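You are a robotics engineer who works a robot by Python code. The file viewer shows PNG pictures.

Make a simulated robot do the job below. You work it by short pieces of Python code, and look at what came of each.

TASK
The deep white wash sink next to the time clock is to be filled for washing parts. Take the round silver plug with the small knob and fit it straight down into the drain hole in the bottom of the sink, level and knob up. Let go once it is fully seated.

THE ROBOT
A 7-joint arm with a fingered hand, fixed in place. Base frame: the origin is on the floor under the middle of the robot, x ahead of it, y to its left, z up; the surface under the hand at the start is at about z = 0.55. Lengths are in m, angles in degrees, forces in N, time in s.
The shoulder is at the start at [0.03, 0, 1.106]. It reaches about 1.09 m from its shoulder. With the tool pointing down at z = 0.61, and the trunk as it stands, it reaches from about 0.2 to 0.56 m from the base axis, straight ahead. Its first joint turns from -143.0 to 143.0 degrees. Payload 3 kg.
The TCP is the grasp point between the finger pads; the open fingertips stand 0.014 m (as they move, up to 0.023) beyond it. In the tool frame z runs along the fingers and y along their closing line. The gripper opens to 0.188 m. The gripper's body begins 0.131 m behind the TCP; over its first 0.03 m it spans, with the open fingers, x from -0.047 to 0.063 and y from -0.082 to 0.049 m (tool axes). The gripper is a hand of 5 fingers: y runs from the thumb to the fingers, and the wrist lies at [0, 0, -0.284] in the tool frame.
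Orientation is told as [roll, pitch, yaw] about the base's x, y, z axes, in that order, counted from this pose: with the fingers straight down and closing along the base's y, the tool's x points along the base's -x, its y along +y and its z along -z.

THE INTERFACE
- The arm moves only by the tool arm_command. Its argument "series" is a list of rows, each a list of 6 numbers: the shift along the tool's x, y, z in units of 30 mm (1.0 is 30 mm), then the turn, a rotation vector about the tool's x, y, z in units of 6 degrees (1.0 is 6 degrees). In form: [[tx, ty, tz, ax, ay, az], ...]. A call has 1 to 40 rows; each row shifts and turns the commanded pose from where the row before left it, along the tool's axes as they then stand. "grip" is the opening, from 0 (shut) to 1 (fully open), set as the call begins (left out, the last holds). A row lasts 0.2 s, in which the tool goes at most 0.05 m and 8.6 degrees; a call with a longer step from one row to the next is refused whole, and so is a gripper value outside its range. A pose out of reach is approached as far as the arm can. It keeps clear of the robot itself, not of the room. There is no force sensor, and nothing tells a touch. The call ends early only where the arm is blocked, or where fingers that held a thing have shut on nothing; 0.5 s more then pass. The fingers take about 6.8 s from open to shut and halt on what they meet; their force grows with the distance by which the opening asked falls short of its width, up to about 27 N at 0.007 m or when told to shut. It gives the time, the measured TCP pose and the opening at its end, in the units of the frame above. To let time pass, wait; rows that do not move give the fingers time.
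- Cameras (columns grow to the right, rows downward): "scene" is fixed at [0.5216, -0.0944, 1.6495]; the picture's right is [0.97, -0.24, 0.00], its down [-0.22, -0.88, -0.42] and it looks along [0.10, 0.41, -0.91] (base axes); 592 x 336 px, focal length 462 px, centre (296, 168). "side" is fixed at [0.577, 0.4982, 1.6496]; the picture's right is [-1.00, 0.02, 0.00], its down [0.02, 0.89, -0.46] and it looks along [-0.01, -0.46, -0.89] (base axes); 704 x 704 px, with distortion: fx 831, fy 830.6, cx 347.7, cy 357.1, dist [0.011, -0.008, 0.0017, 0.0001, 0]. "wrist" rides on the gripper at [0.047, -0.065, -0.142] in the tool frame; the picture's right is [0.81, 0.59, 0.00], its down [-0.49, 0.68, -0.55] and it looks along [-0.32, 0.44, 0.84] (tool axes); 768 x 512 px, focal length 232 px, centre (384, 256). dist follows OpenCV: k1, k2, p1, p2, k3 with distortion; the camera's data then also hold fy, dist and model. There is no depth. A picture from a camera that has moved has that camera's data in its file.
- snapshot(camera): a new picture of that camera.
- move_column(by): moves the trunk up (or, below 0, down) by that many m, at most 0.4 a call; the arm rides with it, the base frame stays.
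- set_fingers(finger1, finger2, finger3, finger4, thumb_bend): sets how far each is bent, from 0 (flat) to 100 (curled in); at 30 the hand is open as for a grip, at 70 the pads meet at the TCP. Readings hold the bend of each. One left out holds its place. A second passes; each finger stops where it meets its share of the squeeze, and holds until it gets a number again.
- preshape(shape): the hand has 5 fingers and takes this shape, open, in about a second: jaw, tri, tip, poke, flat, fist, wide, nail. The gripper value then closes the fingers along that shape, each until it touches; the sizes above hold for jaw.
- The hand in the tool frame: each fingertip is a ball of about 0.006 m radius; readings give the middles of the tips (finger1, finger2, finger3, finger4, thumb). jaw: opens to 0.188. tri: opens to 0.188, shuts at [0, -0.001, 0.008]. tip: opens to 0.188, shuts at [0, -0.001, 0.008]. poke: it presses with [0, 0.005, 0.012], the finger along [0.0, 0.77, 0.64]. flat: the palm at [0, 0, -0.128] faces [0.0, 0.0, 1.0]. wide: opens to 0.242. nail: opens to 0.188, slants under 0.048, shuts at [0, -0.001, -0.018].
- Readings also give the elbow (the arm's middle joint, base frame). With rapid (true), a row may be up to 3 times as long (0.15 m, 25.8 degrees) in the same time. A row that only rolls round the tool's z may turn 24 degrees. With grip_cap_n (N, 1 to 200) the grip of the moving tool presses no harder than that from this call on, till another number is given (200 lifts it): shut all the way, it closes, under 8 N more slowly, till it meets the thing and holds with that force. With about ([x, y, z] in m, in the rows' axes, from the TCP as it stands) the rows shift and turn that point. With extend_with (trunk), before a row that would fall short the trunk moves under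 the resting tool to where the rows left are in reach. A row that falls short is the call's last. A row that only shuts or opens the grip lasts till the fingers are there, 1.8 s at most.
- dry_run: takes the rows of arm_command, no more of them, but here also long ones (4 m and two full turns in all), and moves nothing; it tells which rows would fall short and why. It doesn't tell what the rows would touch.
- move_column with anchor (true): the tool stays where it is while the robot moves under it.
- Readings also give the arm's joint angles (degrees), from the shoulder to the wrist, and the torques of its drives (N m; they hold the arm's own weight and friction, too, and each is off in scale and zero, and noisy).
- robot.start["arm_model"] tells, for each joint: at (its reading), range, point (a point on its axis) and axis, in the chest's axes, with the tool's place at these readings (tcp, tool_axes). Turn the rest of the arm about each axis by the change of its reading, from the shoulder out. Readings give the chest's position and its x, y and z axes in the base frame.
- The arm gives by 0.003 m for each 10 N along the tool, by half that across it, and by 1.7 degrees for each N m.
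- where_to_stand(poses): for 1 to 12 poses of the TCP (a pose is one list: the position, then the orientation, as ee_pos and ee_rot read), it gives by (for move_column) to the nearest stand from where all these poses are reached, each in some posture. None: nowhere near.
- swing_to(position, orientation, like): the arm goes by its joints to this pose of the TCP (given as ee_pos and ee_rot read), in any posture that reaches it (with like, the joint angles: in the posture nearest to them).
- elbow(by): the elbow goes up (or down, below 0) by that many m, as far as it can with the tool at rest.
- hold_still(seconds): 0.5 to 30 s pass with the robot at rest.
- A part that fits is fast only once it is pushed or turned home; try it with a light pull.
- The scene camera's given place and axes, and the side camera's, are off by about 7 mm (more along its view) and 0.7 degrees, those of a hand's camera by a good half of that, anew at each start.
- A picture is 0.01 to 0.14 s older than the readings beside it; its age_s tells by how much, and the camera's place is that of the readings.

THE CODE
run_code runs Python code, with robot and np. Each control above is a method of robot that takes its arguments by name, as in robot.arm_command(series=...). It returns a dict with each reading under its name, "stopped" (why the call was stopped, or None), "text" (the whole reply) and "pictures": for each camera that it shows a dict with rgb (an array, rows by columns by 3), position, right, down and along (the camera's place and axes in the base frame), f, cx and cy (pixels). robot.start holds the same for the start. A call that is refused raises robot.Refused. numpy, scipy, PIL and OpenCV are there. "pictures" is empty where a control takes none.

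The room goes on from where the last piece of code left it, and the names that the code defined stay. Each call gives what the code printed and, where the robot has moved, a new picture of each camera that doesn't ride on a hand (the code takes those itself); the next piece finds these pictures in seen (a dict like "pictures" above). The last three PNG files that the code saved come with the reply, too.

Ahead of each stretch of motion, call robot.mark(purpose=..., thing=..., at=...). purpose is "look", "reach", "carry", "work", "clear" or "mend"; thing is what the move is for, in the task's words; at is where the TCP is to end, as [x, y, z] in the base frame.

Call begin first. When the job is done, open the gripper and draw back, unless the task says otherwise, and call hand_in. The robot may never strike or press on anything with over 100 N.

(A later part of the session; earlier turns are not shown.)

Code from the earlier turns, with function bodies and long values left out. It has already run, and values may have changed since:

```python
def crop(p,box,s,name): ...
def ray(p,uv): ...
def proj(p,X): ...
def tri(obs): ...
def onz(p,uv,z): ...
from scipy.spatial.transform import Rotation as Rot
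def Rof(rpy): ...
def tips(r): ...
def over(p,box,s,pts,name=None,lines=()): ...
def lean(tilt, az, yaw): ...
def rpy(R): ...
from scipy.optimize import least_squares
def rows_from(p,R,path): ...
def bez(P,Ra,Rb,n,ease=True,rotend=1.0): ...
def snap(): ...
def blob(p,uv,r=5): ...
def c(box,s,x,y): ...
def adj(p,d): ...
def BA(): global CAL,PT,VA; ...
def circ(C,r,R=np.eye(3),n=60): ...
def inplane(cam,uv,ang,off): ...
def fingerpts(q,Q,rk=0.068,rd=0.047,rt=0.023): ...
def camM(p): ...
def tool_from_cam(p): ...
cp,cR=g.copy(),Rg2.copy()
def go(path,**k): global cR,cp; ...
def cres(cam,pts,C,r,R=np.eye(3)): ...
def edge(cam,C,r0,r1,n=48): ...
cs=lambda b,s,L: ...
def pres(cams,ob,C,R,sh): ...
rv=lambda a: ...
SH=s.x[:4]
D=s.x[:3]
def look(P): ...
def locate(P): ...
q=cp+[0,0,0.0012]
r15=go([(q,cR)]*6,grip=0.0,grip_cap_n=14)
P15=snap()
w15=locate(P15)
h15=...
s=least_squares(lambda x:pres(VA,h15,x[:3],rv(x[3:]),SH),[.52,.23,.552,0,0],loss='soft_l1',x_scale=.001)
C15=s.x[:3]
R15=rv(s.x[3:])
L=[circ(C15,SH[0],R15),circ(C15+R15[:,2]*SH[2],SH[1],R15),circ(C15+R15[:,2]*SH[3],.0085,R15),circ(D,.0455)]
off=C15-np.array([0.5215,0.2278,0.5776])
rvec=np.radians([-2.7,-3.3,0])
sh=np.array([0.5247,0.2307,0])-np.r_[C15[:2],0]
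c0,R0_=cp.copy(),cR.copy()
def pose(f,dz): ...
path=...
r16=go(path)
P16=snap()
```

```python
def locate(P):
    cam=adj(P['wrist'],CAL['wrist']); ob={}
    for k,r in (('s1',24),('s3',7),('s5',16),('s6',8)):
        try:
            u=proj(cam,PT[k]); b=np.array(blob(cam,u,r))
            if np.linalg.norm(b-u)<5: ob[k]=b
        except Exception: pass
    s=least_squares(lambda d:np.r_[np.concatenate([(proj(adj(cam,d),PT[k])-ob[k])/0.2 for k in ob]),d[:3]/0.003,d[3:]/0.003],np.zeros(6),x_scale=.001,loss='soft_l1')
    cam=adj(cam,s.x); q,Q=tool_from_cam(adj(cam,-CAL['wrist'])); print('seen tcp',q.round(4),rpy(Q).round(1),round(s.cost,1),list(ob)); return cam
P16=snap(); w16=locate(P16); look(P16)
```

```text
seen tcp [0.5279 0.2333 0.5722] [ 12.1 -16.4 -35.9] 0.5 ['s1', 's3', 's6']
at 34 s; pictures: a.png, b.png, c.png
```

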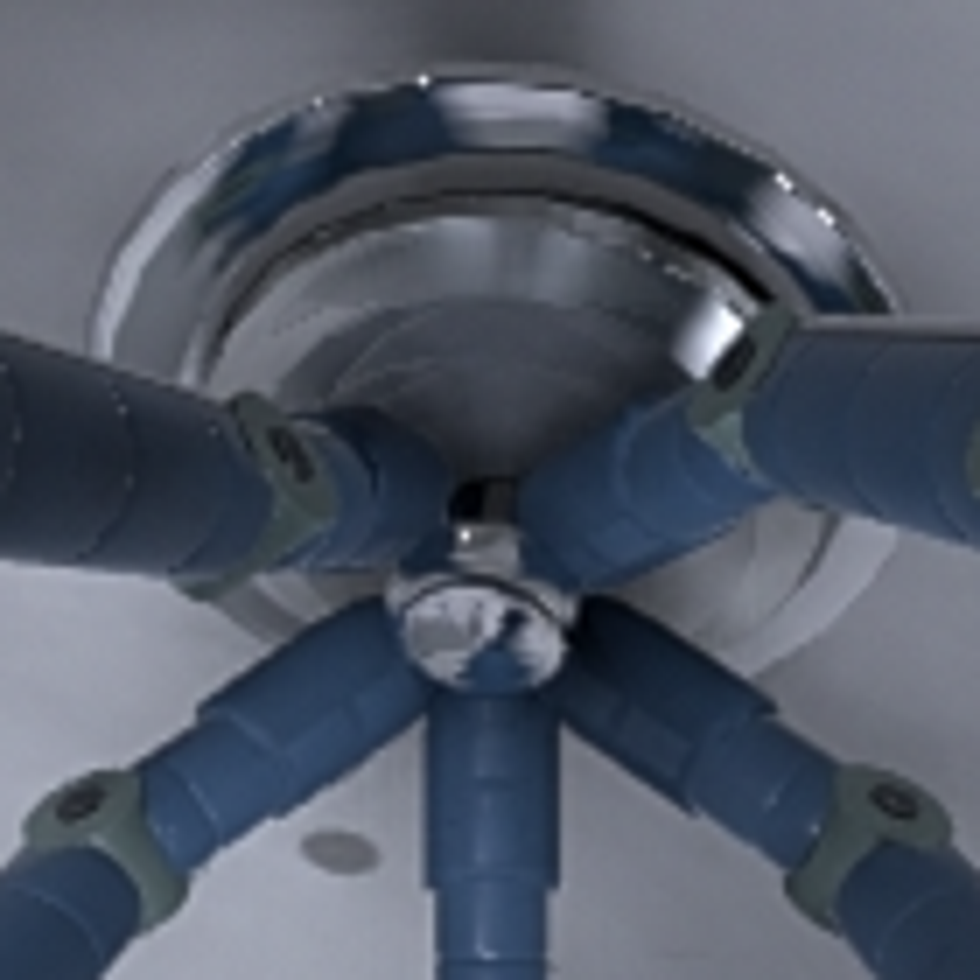

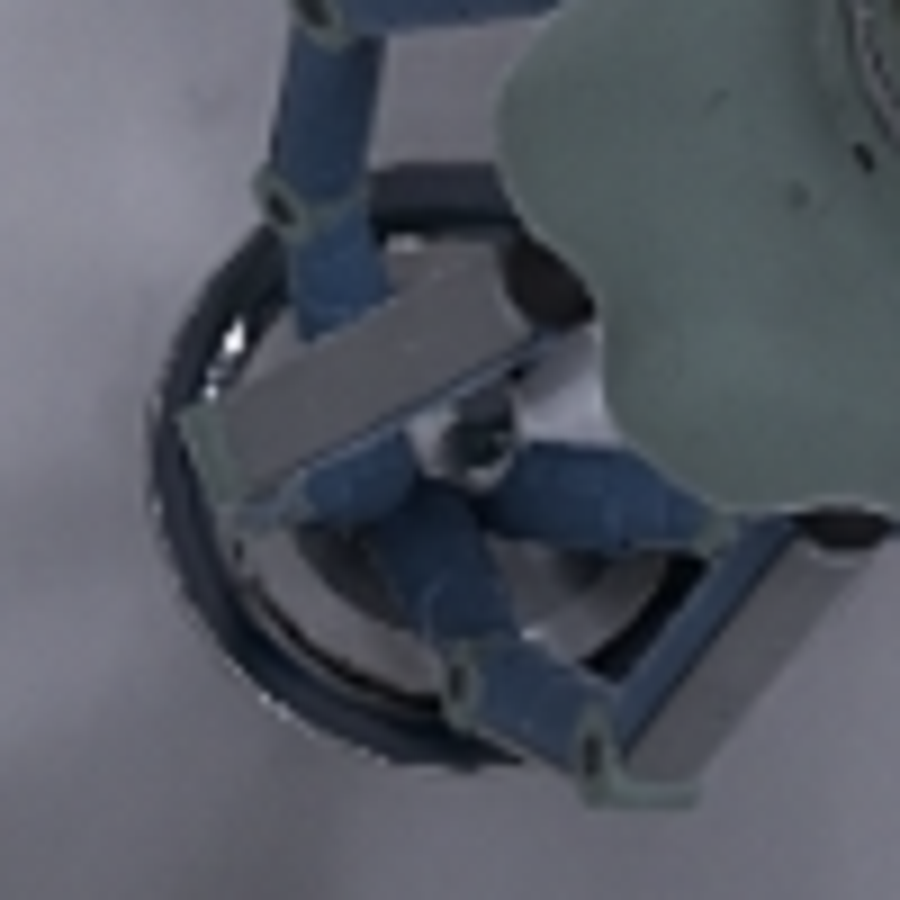

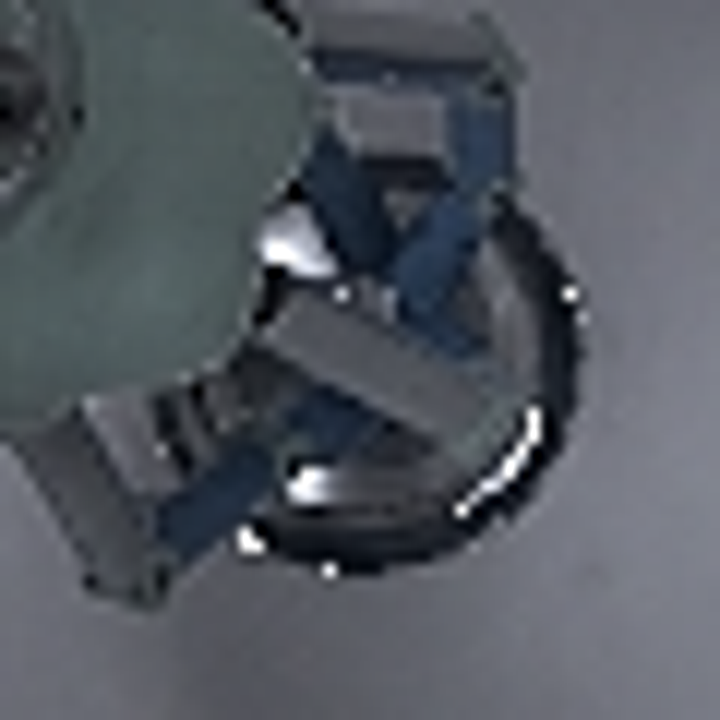

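```python
VA['w16']=w16
h16={'rim':[('w16',h15['rim'][0][1]),('sd',cs((330,500),9,[(260,568),(300,630),(365,672),(430,690),(590,662),(640,612),(668,565),(440,240)]))],
     'plat':[('w16',h15['plat'][0][1]),('sd',cs((330,500),9,[(298,540),(340,595),(400,627),(575,600),(612,560)]))],
     'knob':[('w16',c((316,150),7,483,637)),('sd',c((330,500),9,464,418))]}
s=least_squares(lambda x:pres(VA,h16,x[:3],rv(x[3:]),SH),[.52,.23,.552,0,0],loss='soft_l1',x_scale=.001)
C16=s.x[:3]; print(C16.round(4),np.degrees(s.x[3:]).round(1),round(s.cost,1))
R16=rv(s.x[3:]); L=[circ(C16,SH[0],R16),circ(C16+R16[:,2]*SH[2],SH[1],R16),circ(C16+R16[:,2]*SH[3],.0085,R16),circ(D,.0455)]
print(((tips(r16)+[-0.0005,-0.0003,-0.0006]-C16)@R16).round(4))
over(w16,(316,150,456,290),7,[],'a.png',L); over(adj(P16['side'],CAL['side']),(330,500,430,600),9,[],'b.png',L)
```

```text
[0.5239 0.2316 0.5514] [0.6 0.6] 19.9
[[-0.0071  0.0054  0.0122]
 [ 0.005   0.0117  0.0165]
 [ 0.0123  0.0041  0.021 ]
 [ 0.0119 -0.0077  0.0184]
 [-0.003  -0.0131  0.0127]]
at 34 s; pictures: a.png, b.png
```

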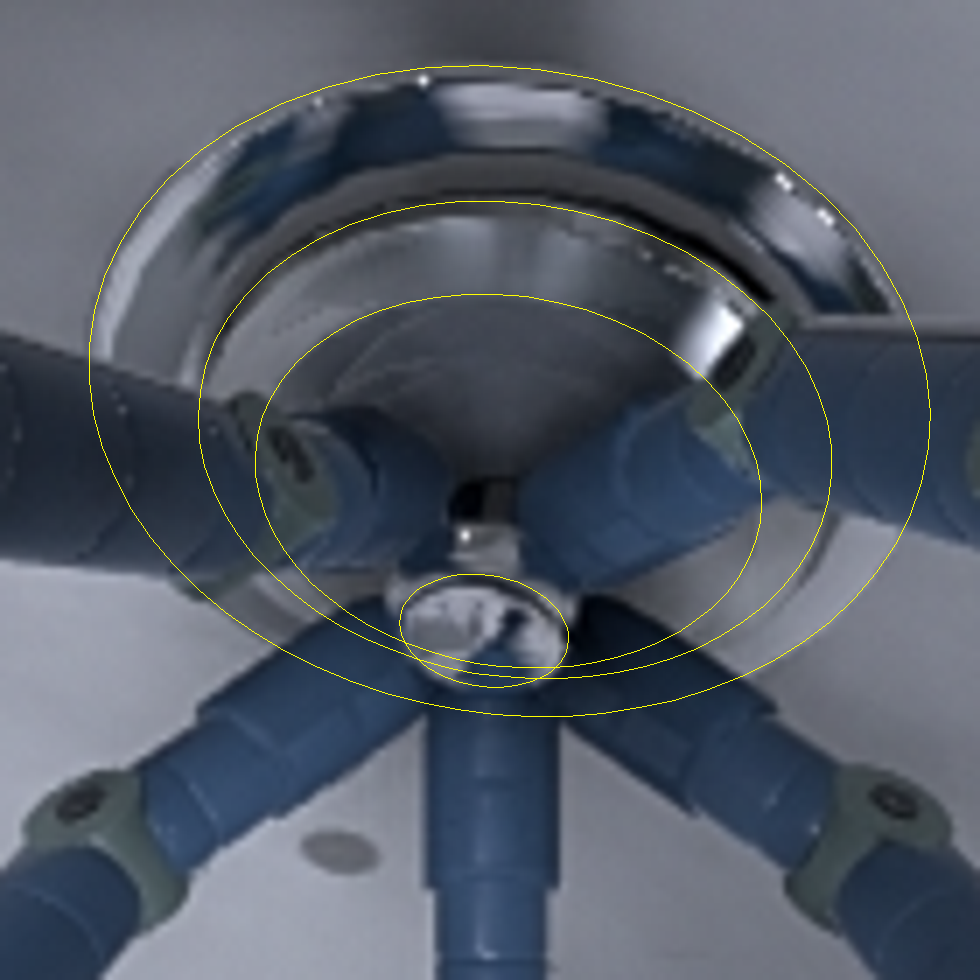

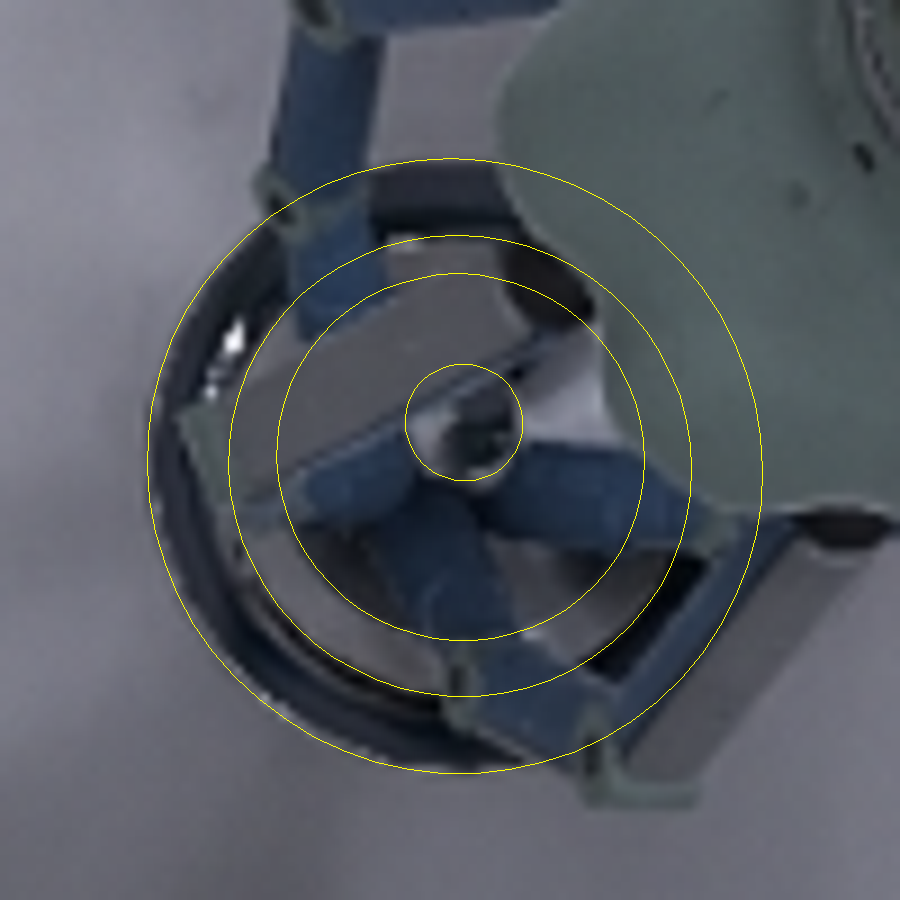

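```python
robot.mark(purpose='clear',thing='round silver plug',at=cp.tolist())
r17=robot.set_fingers(finger1=63); print(r17['text'])
P17=snap(); w17=locate(P17); look(P17)
```

```text
t: 35.5
ee_pos: [0.5282, 0.2335, 0.5728]
ee_rot: [12.2, -16.3, -36.0]
finger_gap: 0.0082
shape: fingers
bend: [65.0, 69.0, 70.0, 69.0, 63.0]
fingertips: [[0.0195, -0.0078, 0.0025], [0.0059, 0.0092, 0.0042], [-0.0054, 0.0063, 0.0029], [-0.0099, -0.0036, 0.0039], [-0.0007, -0.0176, 0.0052]]
joint angles: [-49.9, 37.5, 11.2, 12.2, -25.0, 1.0, -0.7]
joint torques: [1.3, -13.37, 1.28, -2.9, -0.34, -0.2, -0.1]
elbow: [0.3419, 0.22, 1.0623]
trunk travel left (down, up): [-0.213, 0.277]
chest position: [0.0001, -0.0003, 1.1893]
chest axes: [[1.0, 0.0, 0.0001], [0.0, 1.0, 0.0], [-0.0001, 0.0, 1.0]]
seen tcp [0.5276 0.2331 0.5721] [ 12.3 -16.3 -36. ] 0.4 ['s1', 's3', 's6']
at 35 s; pictures: scene, side, a.png, b.png, c.png
```

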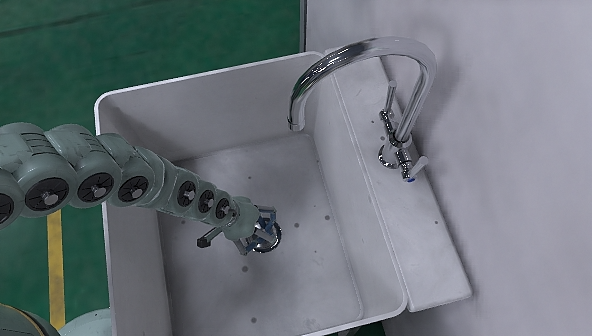

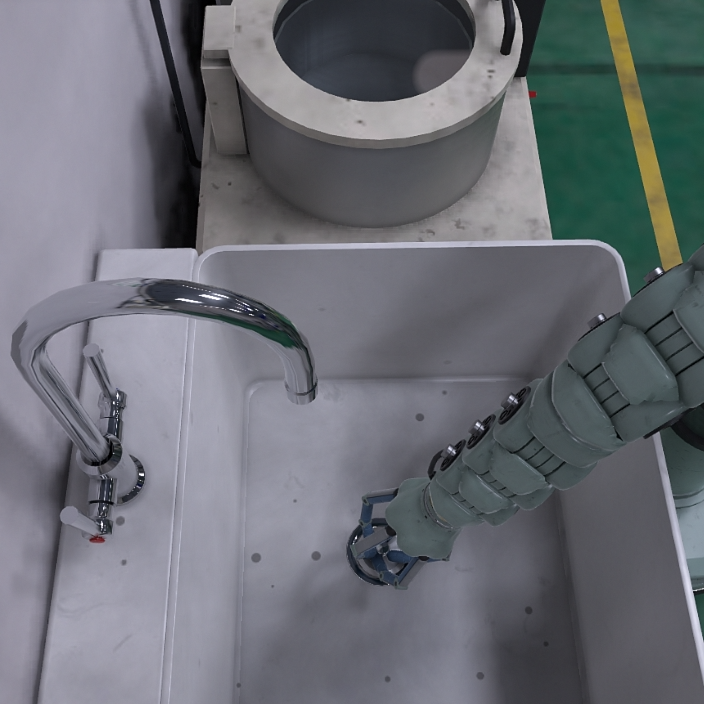

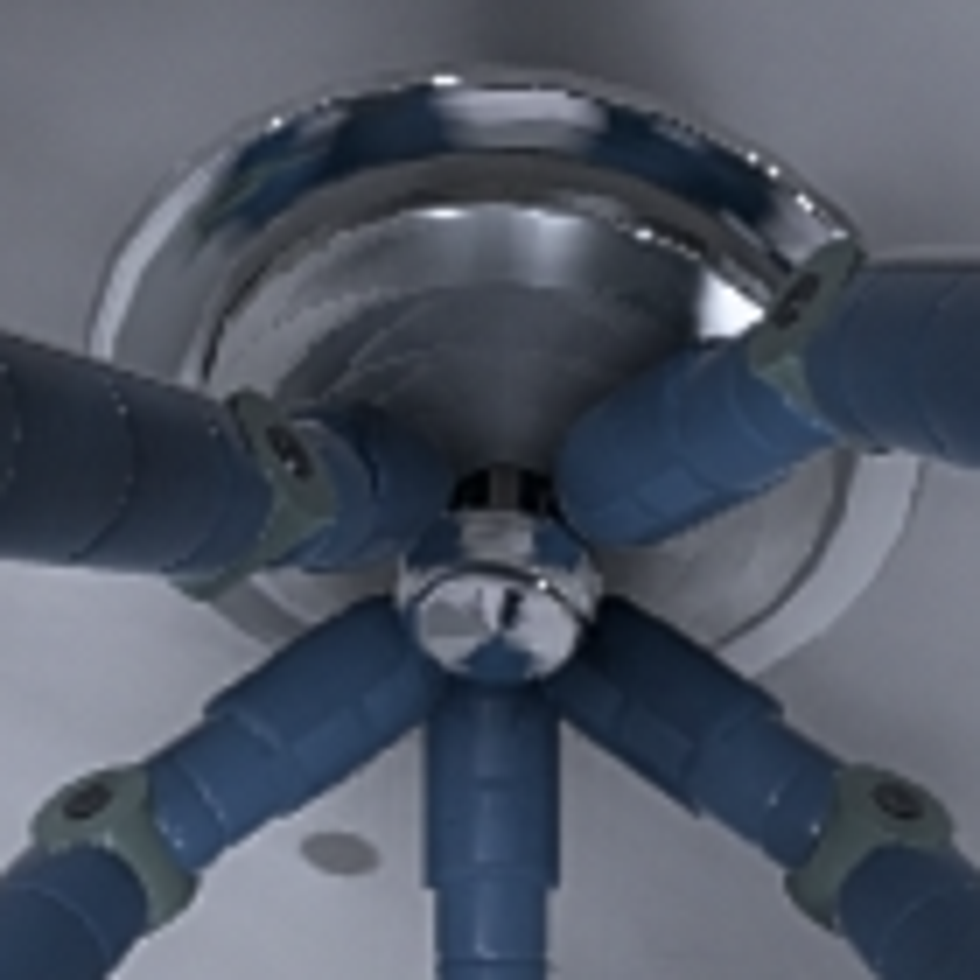

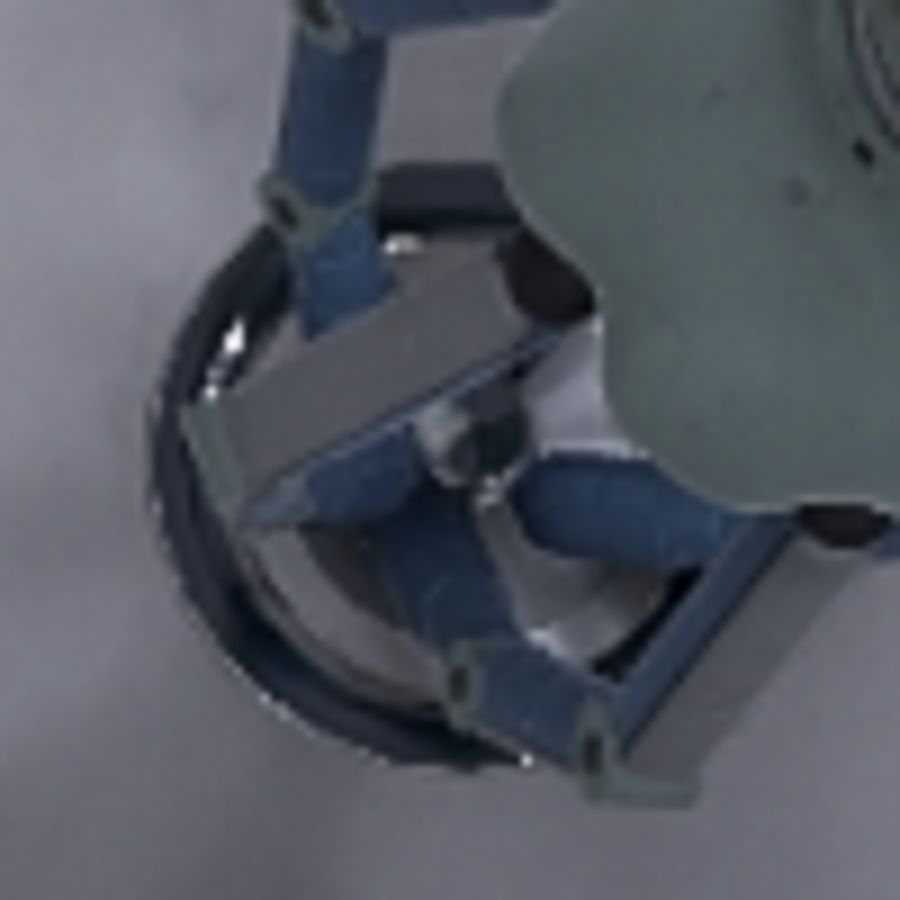

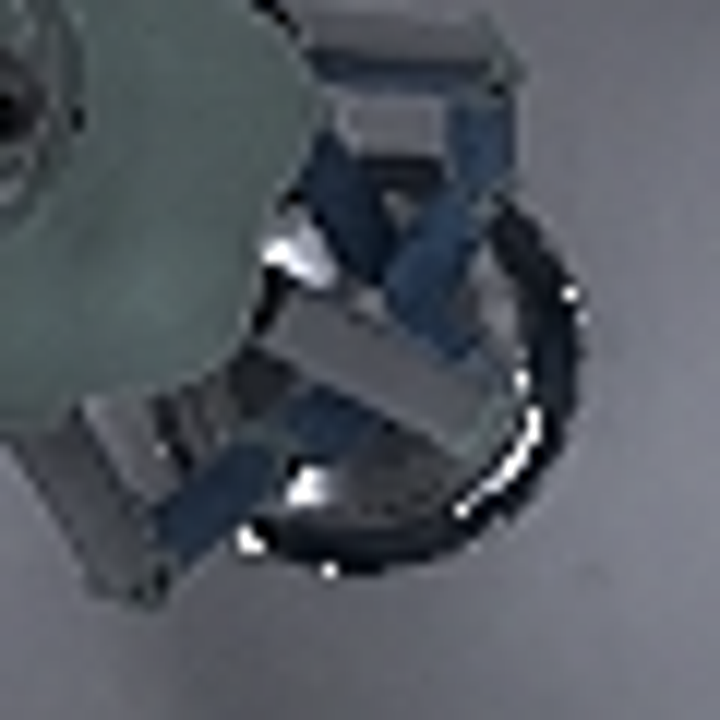

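```python
r18=robot.set_fingers(thumb_bend=62); print(r18['text'])
P18=snap()
r19=robot.set_fingers(finger2=63,finger3=62,finger4=62); print(r19['text'])
P19=snap(); w19=locate(P19); look(P19); over(P18['wrist'],(316,150,456,290),7,[],'c.png')
```

```text
t: 36.7
ee_pos: [0.5276, 0.2334, 0.5748]
ee_rot: [12.3, -16.3, -35.8]
finger_gap: 0.0103
shape: fingers
bend: [64.0, 69.0, 71.0, 69.0, 62.0]
fingertips: [[0.0209, -0.0073, 0.0023], [0.0048, 0.0078, 0.0033], [-0.0036, 0.0058, 0.002], [-0.009, -0.0034, 0.0034], [-0.0001, -0.0209, 0.0046]]
joint angles: [-49.8, 37.4, 11.1, 12.2, -25.1, 1.0, -0.8]
joint torques: [-0.39, -9.58, -0.1, 0.93, -0.11, 0.57, -0.01]
elbow: [0.3462, 0.219, 1.062]
trunk travel left (down, up): [-0.213, 0.277]
chest position: [0.0001, -0.0004, 1.1893]
chest axes: [[1.0, 0.0, 0.0001], [0.0, 1.0, 0.0001], [-0.0001, -0.0001, 1.0]]
t: 37.7
ee_pos: [0.5277, 0.2334, 0.575]
ee_rot: [12.4, -16.2, -35.9]
finger_gap: 0.0107
shape: fingers
bend: [64.0, 65.0, 62.0, 65.0, 60.0]
fingertips: [[0.0213, -0.0065, 0.0041], [0.0117, 0.0171, 0.0036], [-0.0134, 0.0201, 0.0073], [-0.0193, -0.0061, 0.0014], [-0.0006, -0.021, 0.0037]]
joint angles: [-49.8, 37.4, 11.2, 12.2, -25.1, 0.9, -0.7]
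joint torques: [-0.21, -8.53, -0.52, 1.37, -0.2, 1.07, -0.08]
elbow: [0.3462, 0.219, 1.062]
trunk travel left (down, up): [-0.213, 0.277]
chest position: [0.0001, -0.0004, 1.1893]
chest axes: [[1.0, 0.0, 0.0001], [0.0, 1.0, 0.0001], [-0.0001, -0.0001, 1.0]]
seen tcp [0.5284 0.2332 0.573 ] [ 12.3 -16.2 -36.1] 0.3 ['s1', 's3', 's6']
at 38 s; pictures: scene, side, a.png, b.png, c.png
```

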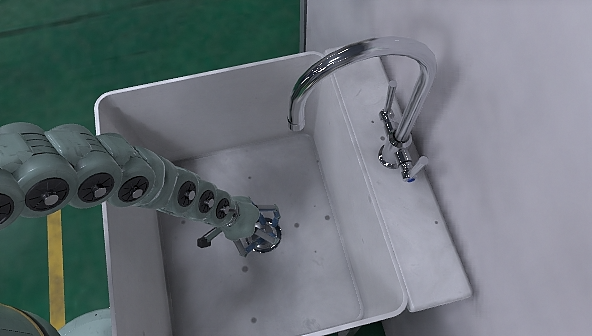

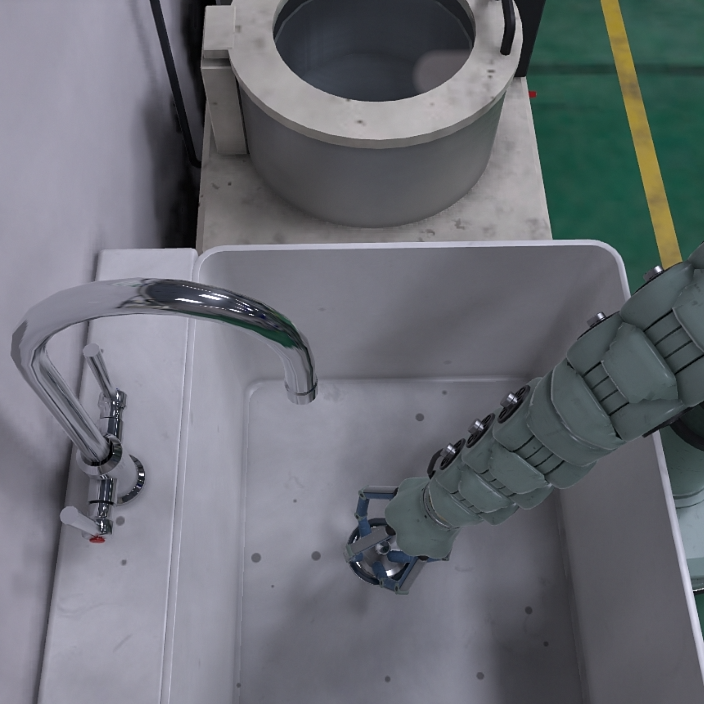

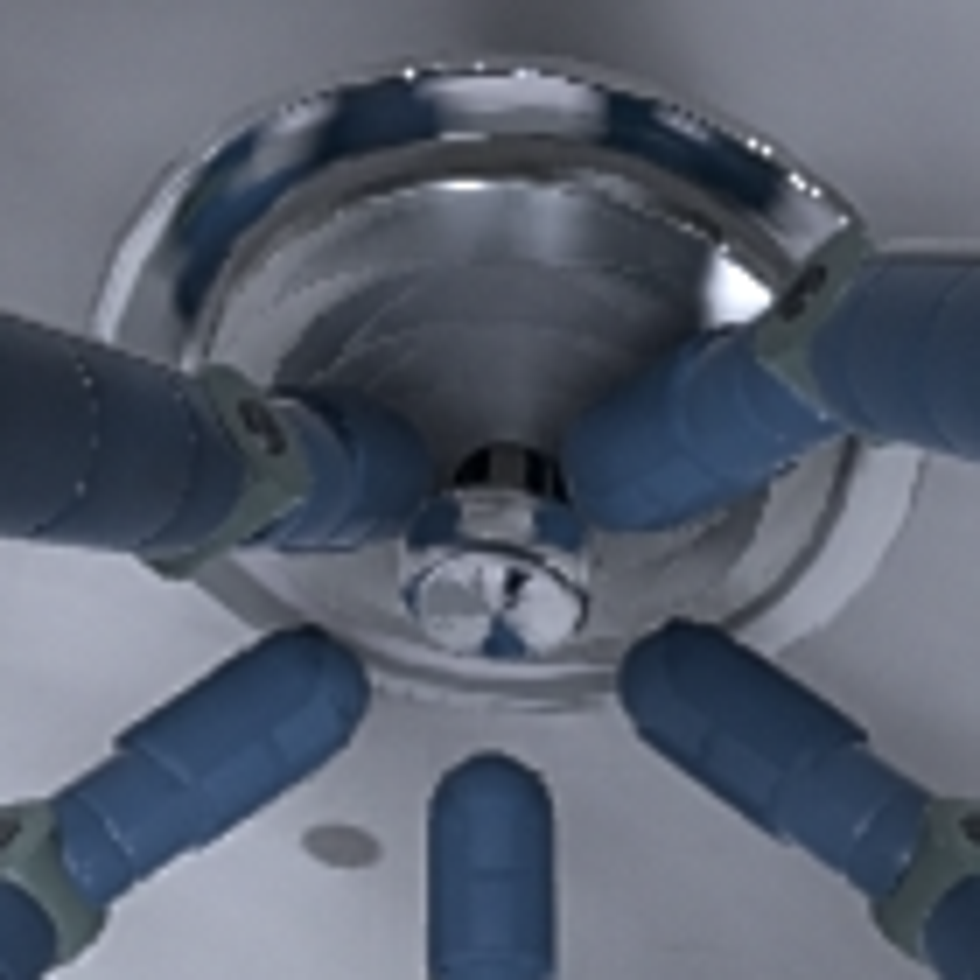

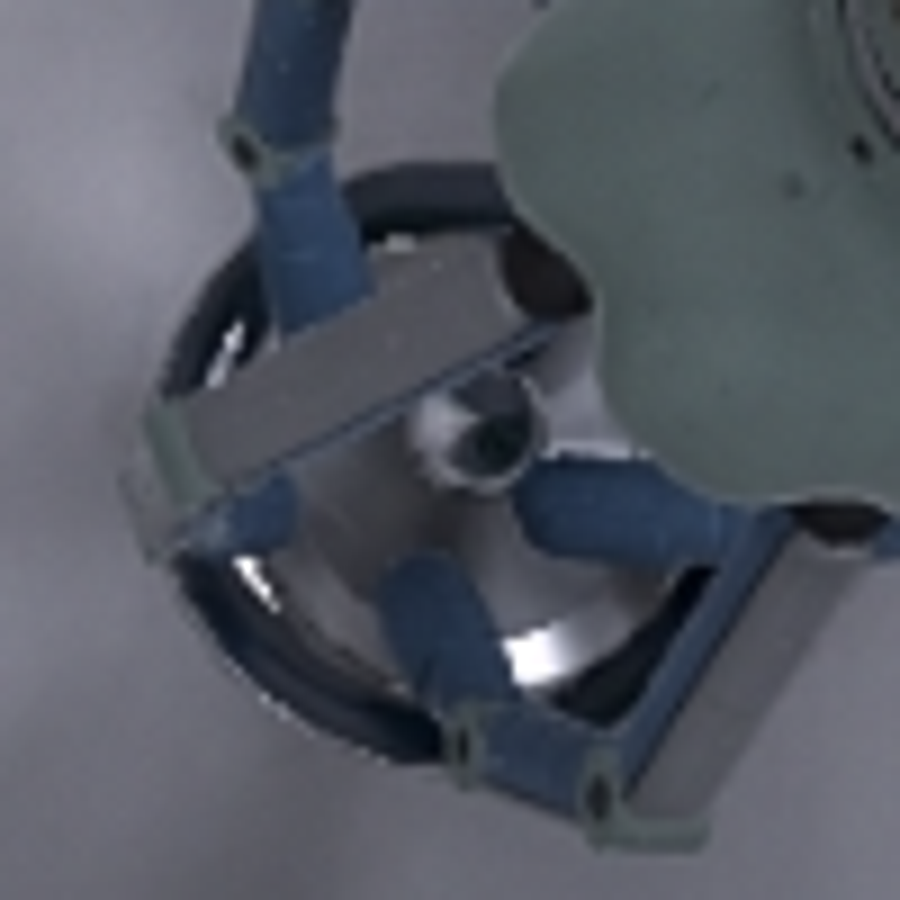

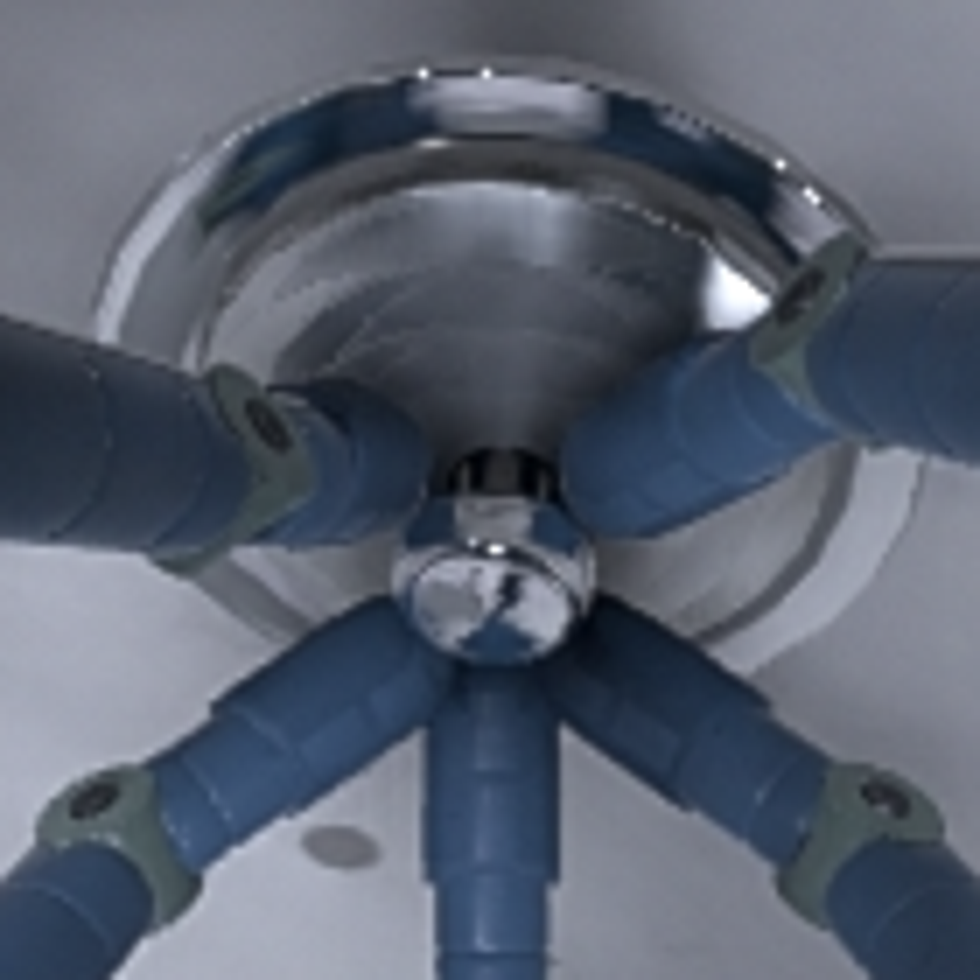

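```python
c0=cp.copy()
path=[(c0+d,cR) for d in ([0.0004,0,0.0015],[0.0012,0,0.0032],[0.0015,0,0.0048],[0.001,0,0.006])]
robot.mark(purpose='clear',thing='round silver plug',at=path[-1][0].tolist())
r20=go(path); P20=snap(); w20=locate(P20); look(P20)
```

```text
t: 39.0
ee_pos: [0.5294, 0.2335, 0.5773]
ee_rot: [12.3, -16.3, -35.9]
finger_gap: 0.0068
shape: fingers
bend: [66.0, 64.0, 62.0, 63.0, 63.0]
fingertips: [[0.0182, -0.0057, 0.0027], [0.0131, 0.0179, 0.0039], [-0.0151, 0.0196, 0.007], [-0.0236, -0.0082, 0.0028], [-0.0001, -0.0184, 0.0058]]
joint angles: [-50.2, 37.2, 11.5, 12.4, -25.2, 0.9, -0.9]
joint torques: [0.03, -15.04, 1.51, -2.99, -0.09, -0.27, -0.03]
elbow: [0.341, 0.22, 1.0664]
joints allow a turn about the tool's z of: [210.0, -230.0]
trunk travel left (down, up): [-0.213, 0.277]
chest position: [0.0003, -0.0003, 1.1893]
chest axes: [[1.0, 0.0, -0.0001], [0.0, 1.0, 0.0], [0.0001, 0.0, 1.0]]
aim [0.5266 0.2326 0.5777] [ 12.  -16.3 -35.9]
seen tcp [0.5291 0.2331 0.5763] [ 12.2 -16.3 -35.9] 1.0 ['s1', 's3', 's6']
at 39 s; pictures: scene, side, a.png, b.png, c.png
```

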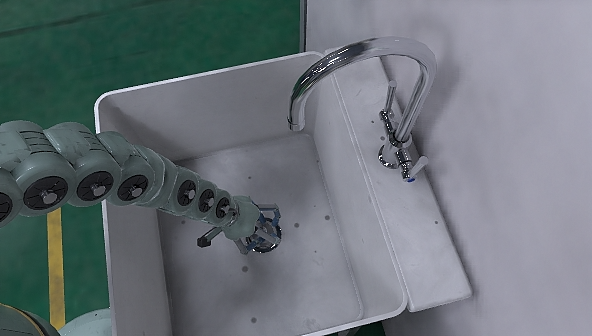

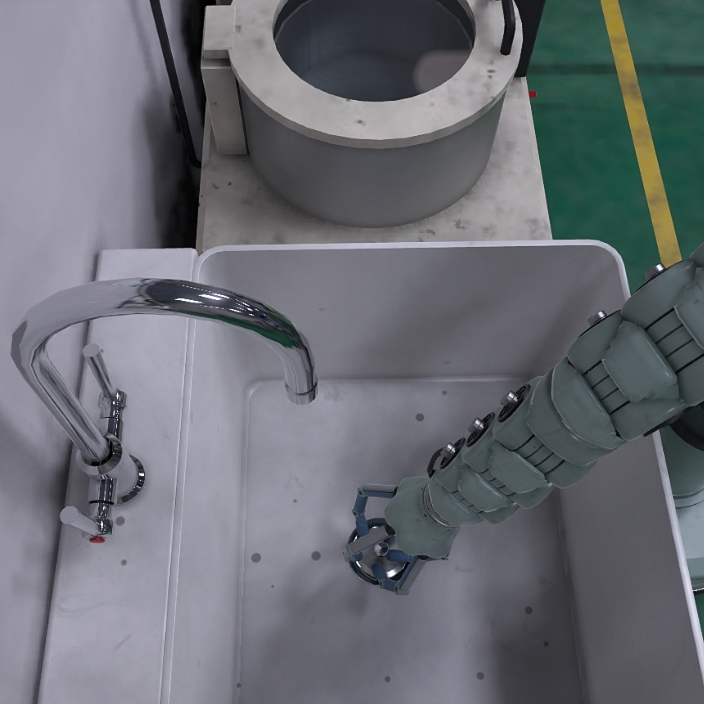

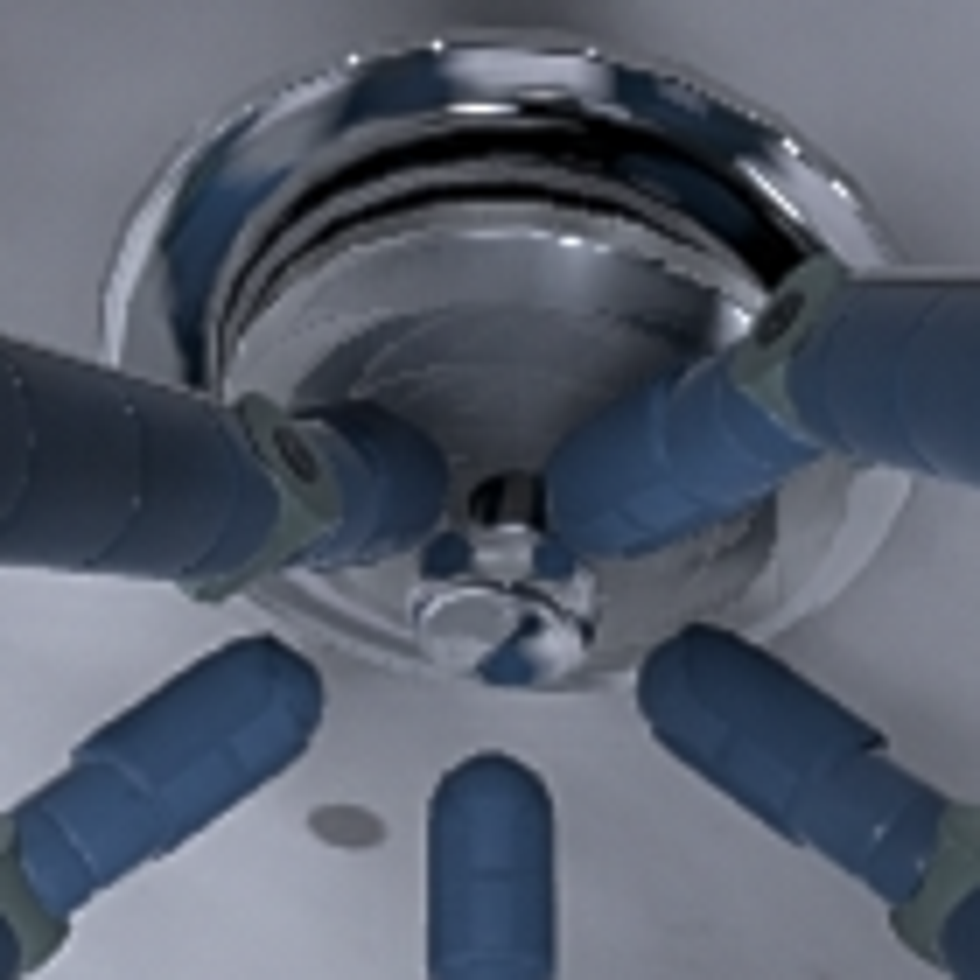

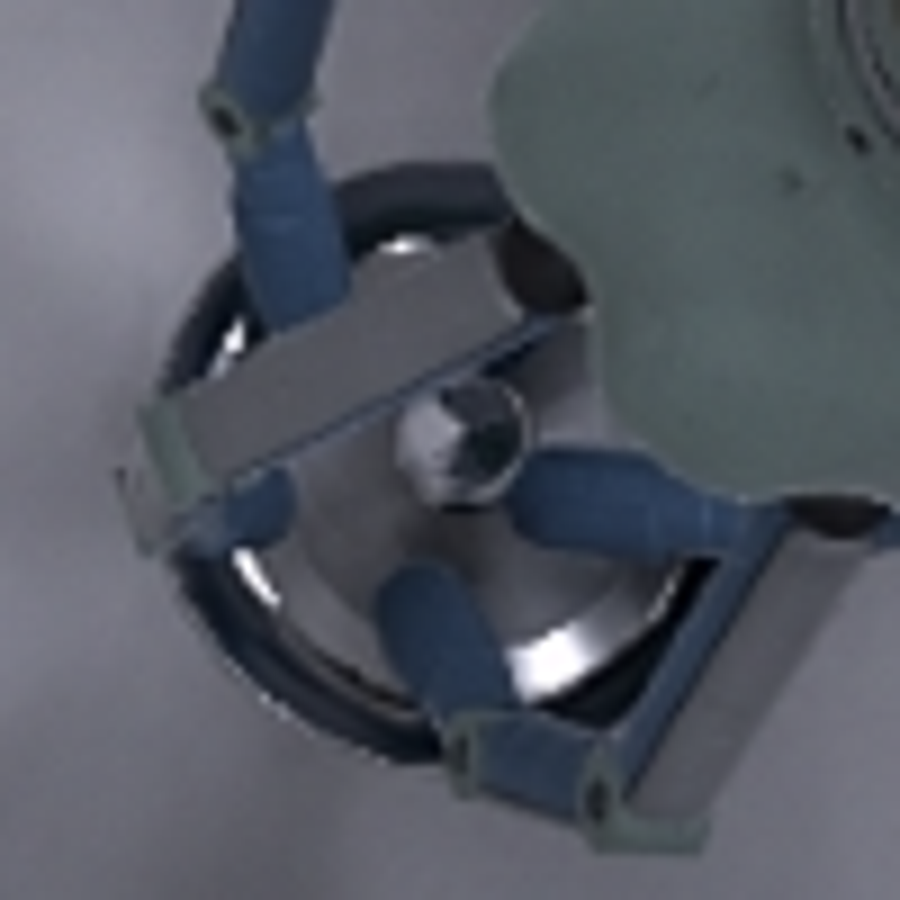

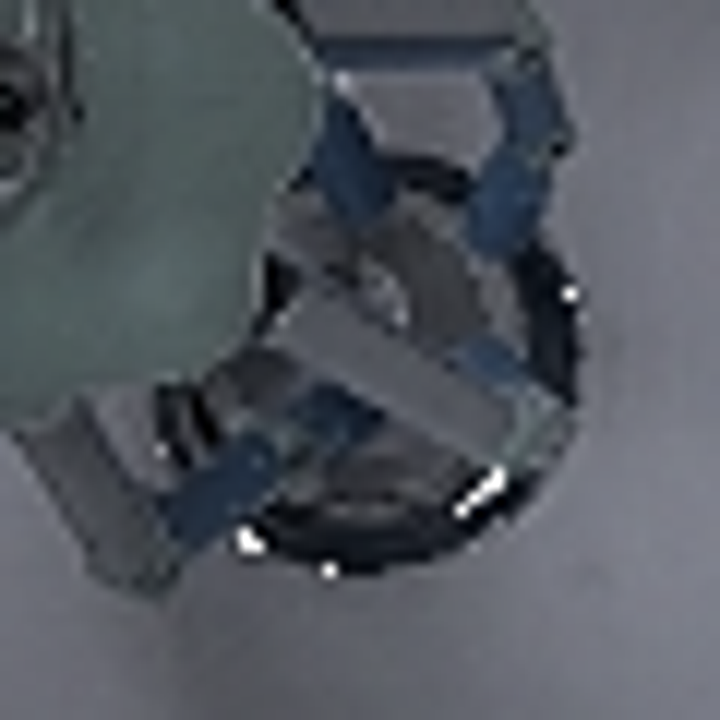

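```python
P20=snap(); w20=locate(P20); VA['w20']=w20; VA['w19']=w19
h20={'rim':[('w20',cs((316,150),7,[(520,200),(390,218),(280,285),(222,380),(650,228),(755,295),(300,575),(400,640),(740,625),(815,555),(838,480)])),('sd',cs((330,500),9,[(300,643),(350,680),(410,700),(540,698),(610,660),(665,595)]))],
     'plat':[('w20',cs((316,150),7,[(520,296),(390,316),(295,395),(620,318),(700,360),(776,510),(755,575)])),('sd',cs((330,500),9,[(520,645),(580,613),(625,565)]))],
     'knob':[('w20',c((316,150),7,501,635)),('sd',c((330,500),9,461,440))]}
h19={'rim':[('w19',cs((316,150),7,[(500,167),(370,190),(260,262),(210,355),(640,195),(740,255),(250,555),(330,620),(750,598),(820,520),(838,450)])),('sd',cs((330,500),9,[(310,633),(370,672),(545,685),(610,650),(665,590)]))],
     'plat':[('w19',cs((316,150),7,[(500,259),(370,283),(272,370),(620,278),(700,322),(770,490),(740,555)])),('sd',cs((330,500),9,[(510,636),(560,618),(610,580)]))],
     'knob':[('w19',c((316,150),7,498,603)),('sd',c((330,500),9,479,428))]}
for h,r,w_,dz,nm in ((h19,r19,w19,[.0007,-.0002,-.002],'b.png'),(h20,r20,w20,[-.0003,-.0004,-.001],'a.png')):
    s=least_squares(lambda x:pres(VA,h,x[:3],rv(x[3:]),SH),[.52,.23,.552,0,0],loss='soft_l1',x_scale=.001)
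    C=s.x[:3]; R=rv(s.x[3:]); print(C.round(4),np.degrees(s.x[3:]).round(1),round(s.cost,1))
    t=(tips(r)+dz-C)@R; print(np.c_[np.hypot(t[:,0],t[:,1]),t[:,2]].round(4).tolist(),np.degrees(np.arctan2(t[:,1],t[:,0])).round())
    over(w_,(316,150,456,290),7,[],nm,[circ(C,SH[0],R),circ(C+R[:,2]*SH[2],SH[1],R),circ(C+R[:,2]*SH[3],.0085,R),circ(D,.0455)])
over(P20['wrist'],(356,200,420,256),15,[],'c.png')
```

```text
seen tcp [0.5291 0.2331 0.5763] [ 12.2 -16.3 -35.9] 0.9 ['s1', 's3', 's6']
[0.5231 0.2314 0.5507] [-0.6 -3.9] 8.3
[[0.015, 0.0122], [0.0237, 0.019], [0.0322, 0.0215], [0.024, 0.0237], [0.0162, 0.0148]] [ 146.   71.   19.  -37. -100.]
[0.5244 0.2335 0.5546] [-0.6  1.9] 21.0
[[0.013, 0.0126], [0.0221, 0.0185], [0.0292, 0.0244], [0.028, 0.0245], [0.0161, 0.0123]] [ 157.   78.   14.  -48. -102.]
at 39 s; pictures: b.png, a.png, c.png
```

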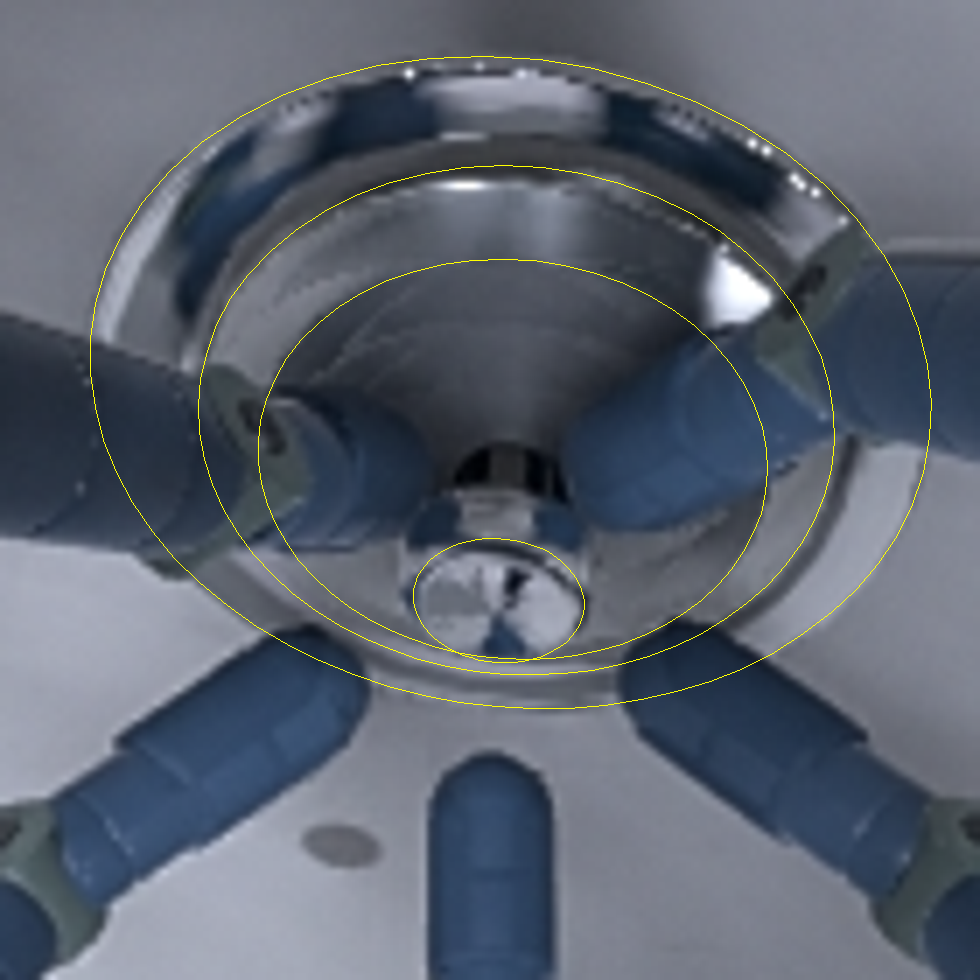

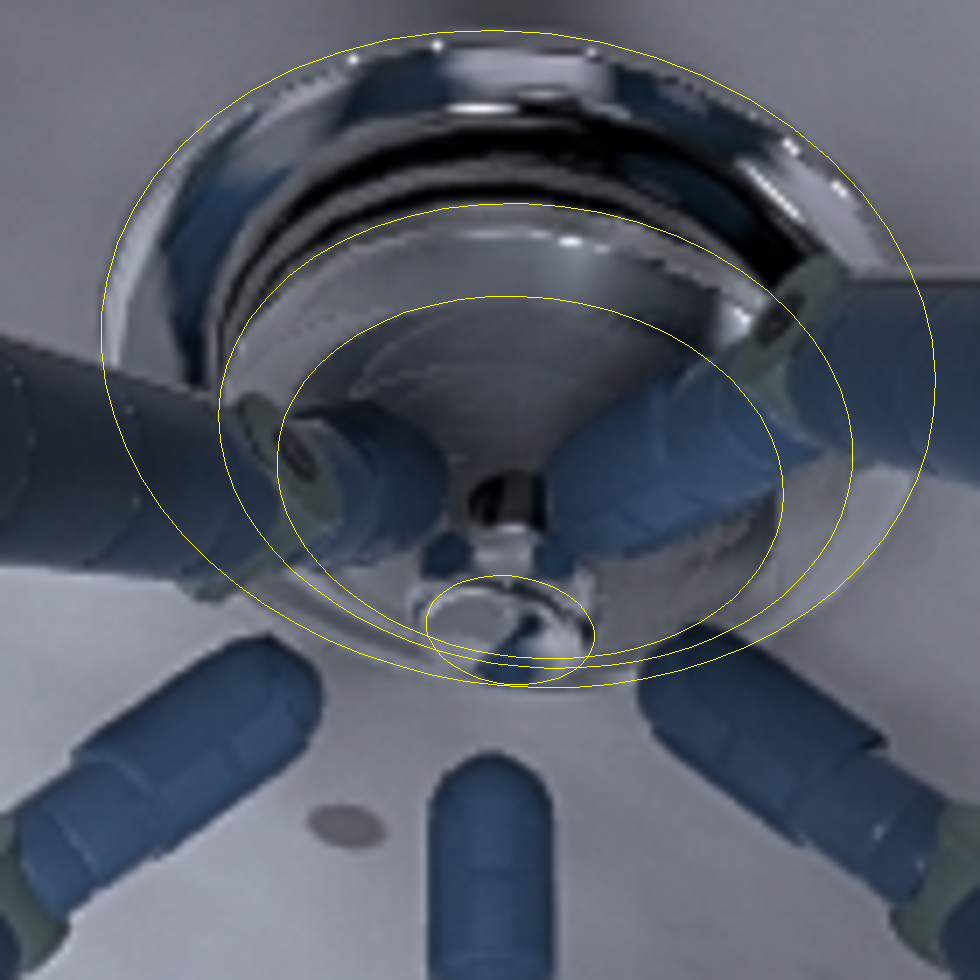

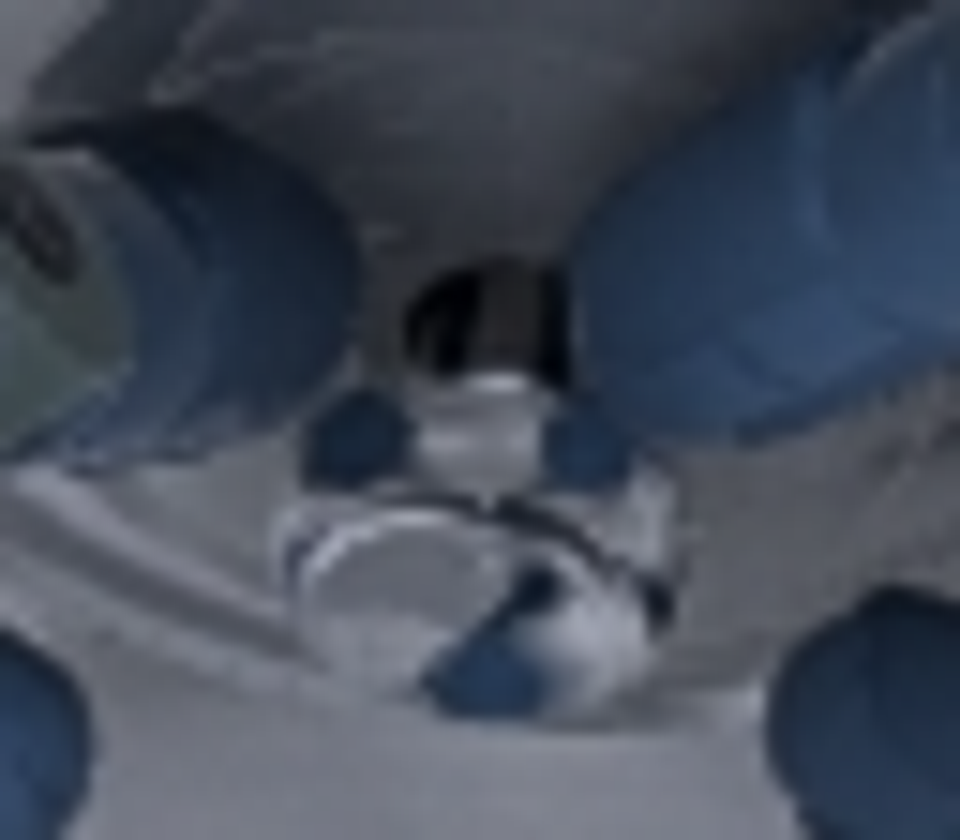

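```python
c0=cp.copy()
path=[(c0+d,cR) for d in ([0.0003,-0.0015,0],[0.0005,-0.0028,-0.0005],[0.0005,-0.0028,-0.002],[0.0005,-0.0028,-0.0036],[0.0005,-0.0028,-0.0048])]
robot.mark(purpose='mend',thing='round silver plug into the drain hole',at=path[-1][0].tolist())
r21=go(path); P21=snap(); w21=locate(P21); look(P21)
```

```text
t: 40.2
ee_pos: [0.528, 0.2319, 0.5757]
ee_rot: [12.2, -16.1, -35.8]
finger_gap: 0.0104
shape: fingers
bend: [64.0, 63.0, 62.0, 62.0, 62.0]
fingertips: [[0.0194, -0.0059, 0.0067], [0.0129, 0.0176, 0.0062], [-0.0151, 0.0196, 0.007], [-0.0245, -0.0078, 0.0064], [0.0, -0.0239, 0.0058]]
joint angles: [-49.4, 37.3, 11.1, 12.3, -25.3, 0.9, -1.0]
joint torques: [1.11, -9.75, 2.8, -3.04, -0.28, 0.18, -0.06]
elbow: [0.3466, 0.221, 1.0628]
joints allow a turn about the tool's z of: [180.0, -230.0]
trunk travel left (down, up): [-0.213, 0.277]
chest position: [-0.0002, -0.0004, 1.1893]
chest axes: [[1.0, 0.0, 0.0004], [0.0, 1.0, 0.0001], [-0.0004, -0.0001, 1.0]]
aim [0.5271 0.2298 0.5729] [ 12.  -16.3 -35.9]
seen tcp [0.5281 0.2315 0.5744] [ 12.1 -16.1 -35.9] 0.1 ['s1', 's3', 's6']
at 40 s; pictures: scene, side, a.png, b.png, c.png
```

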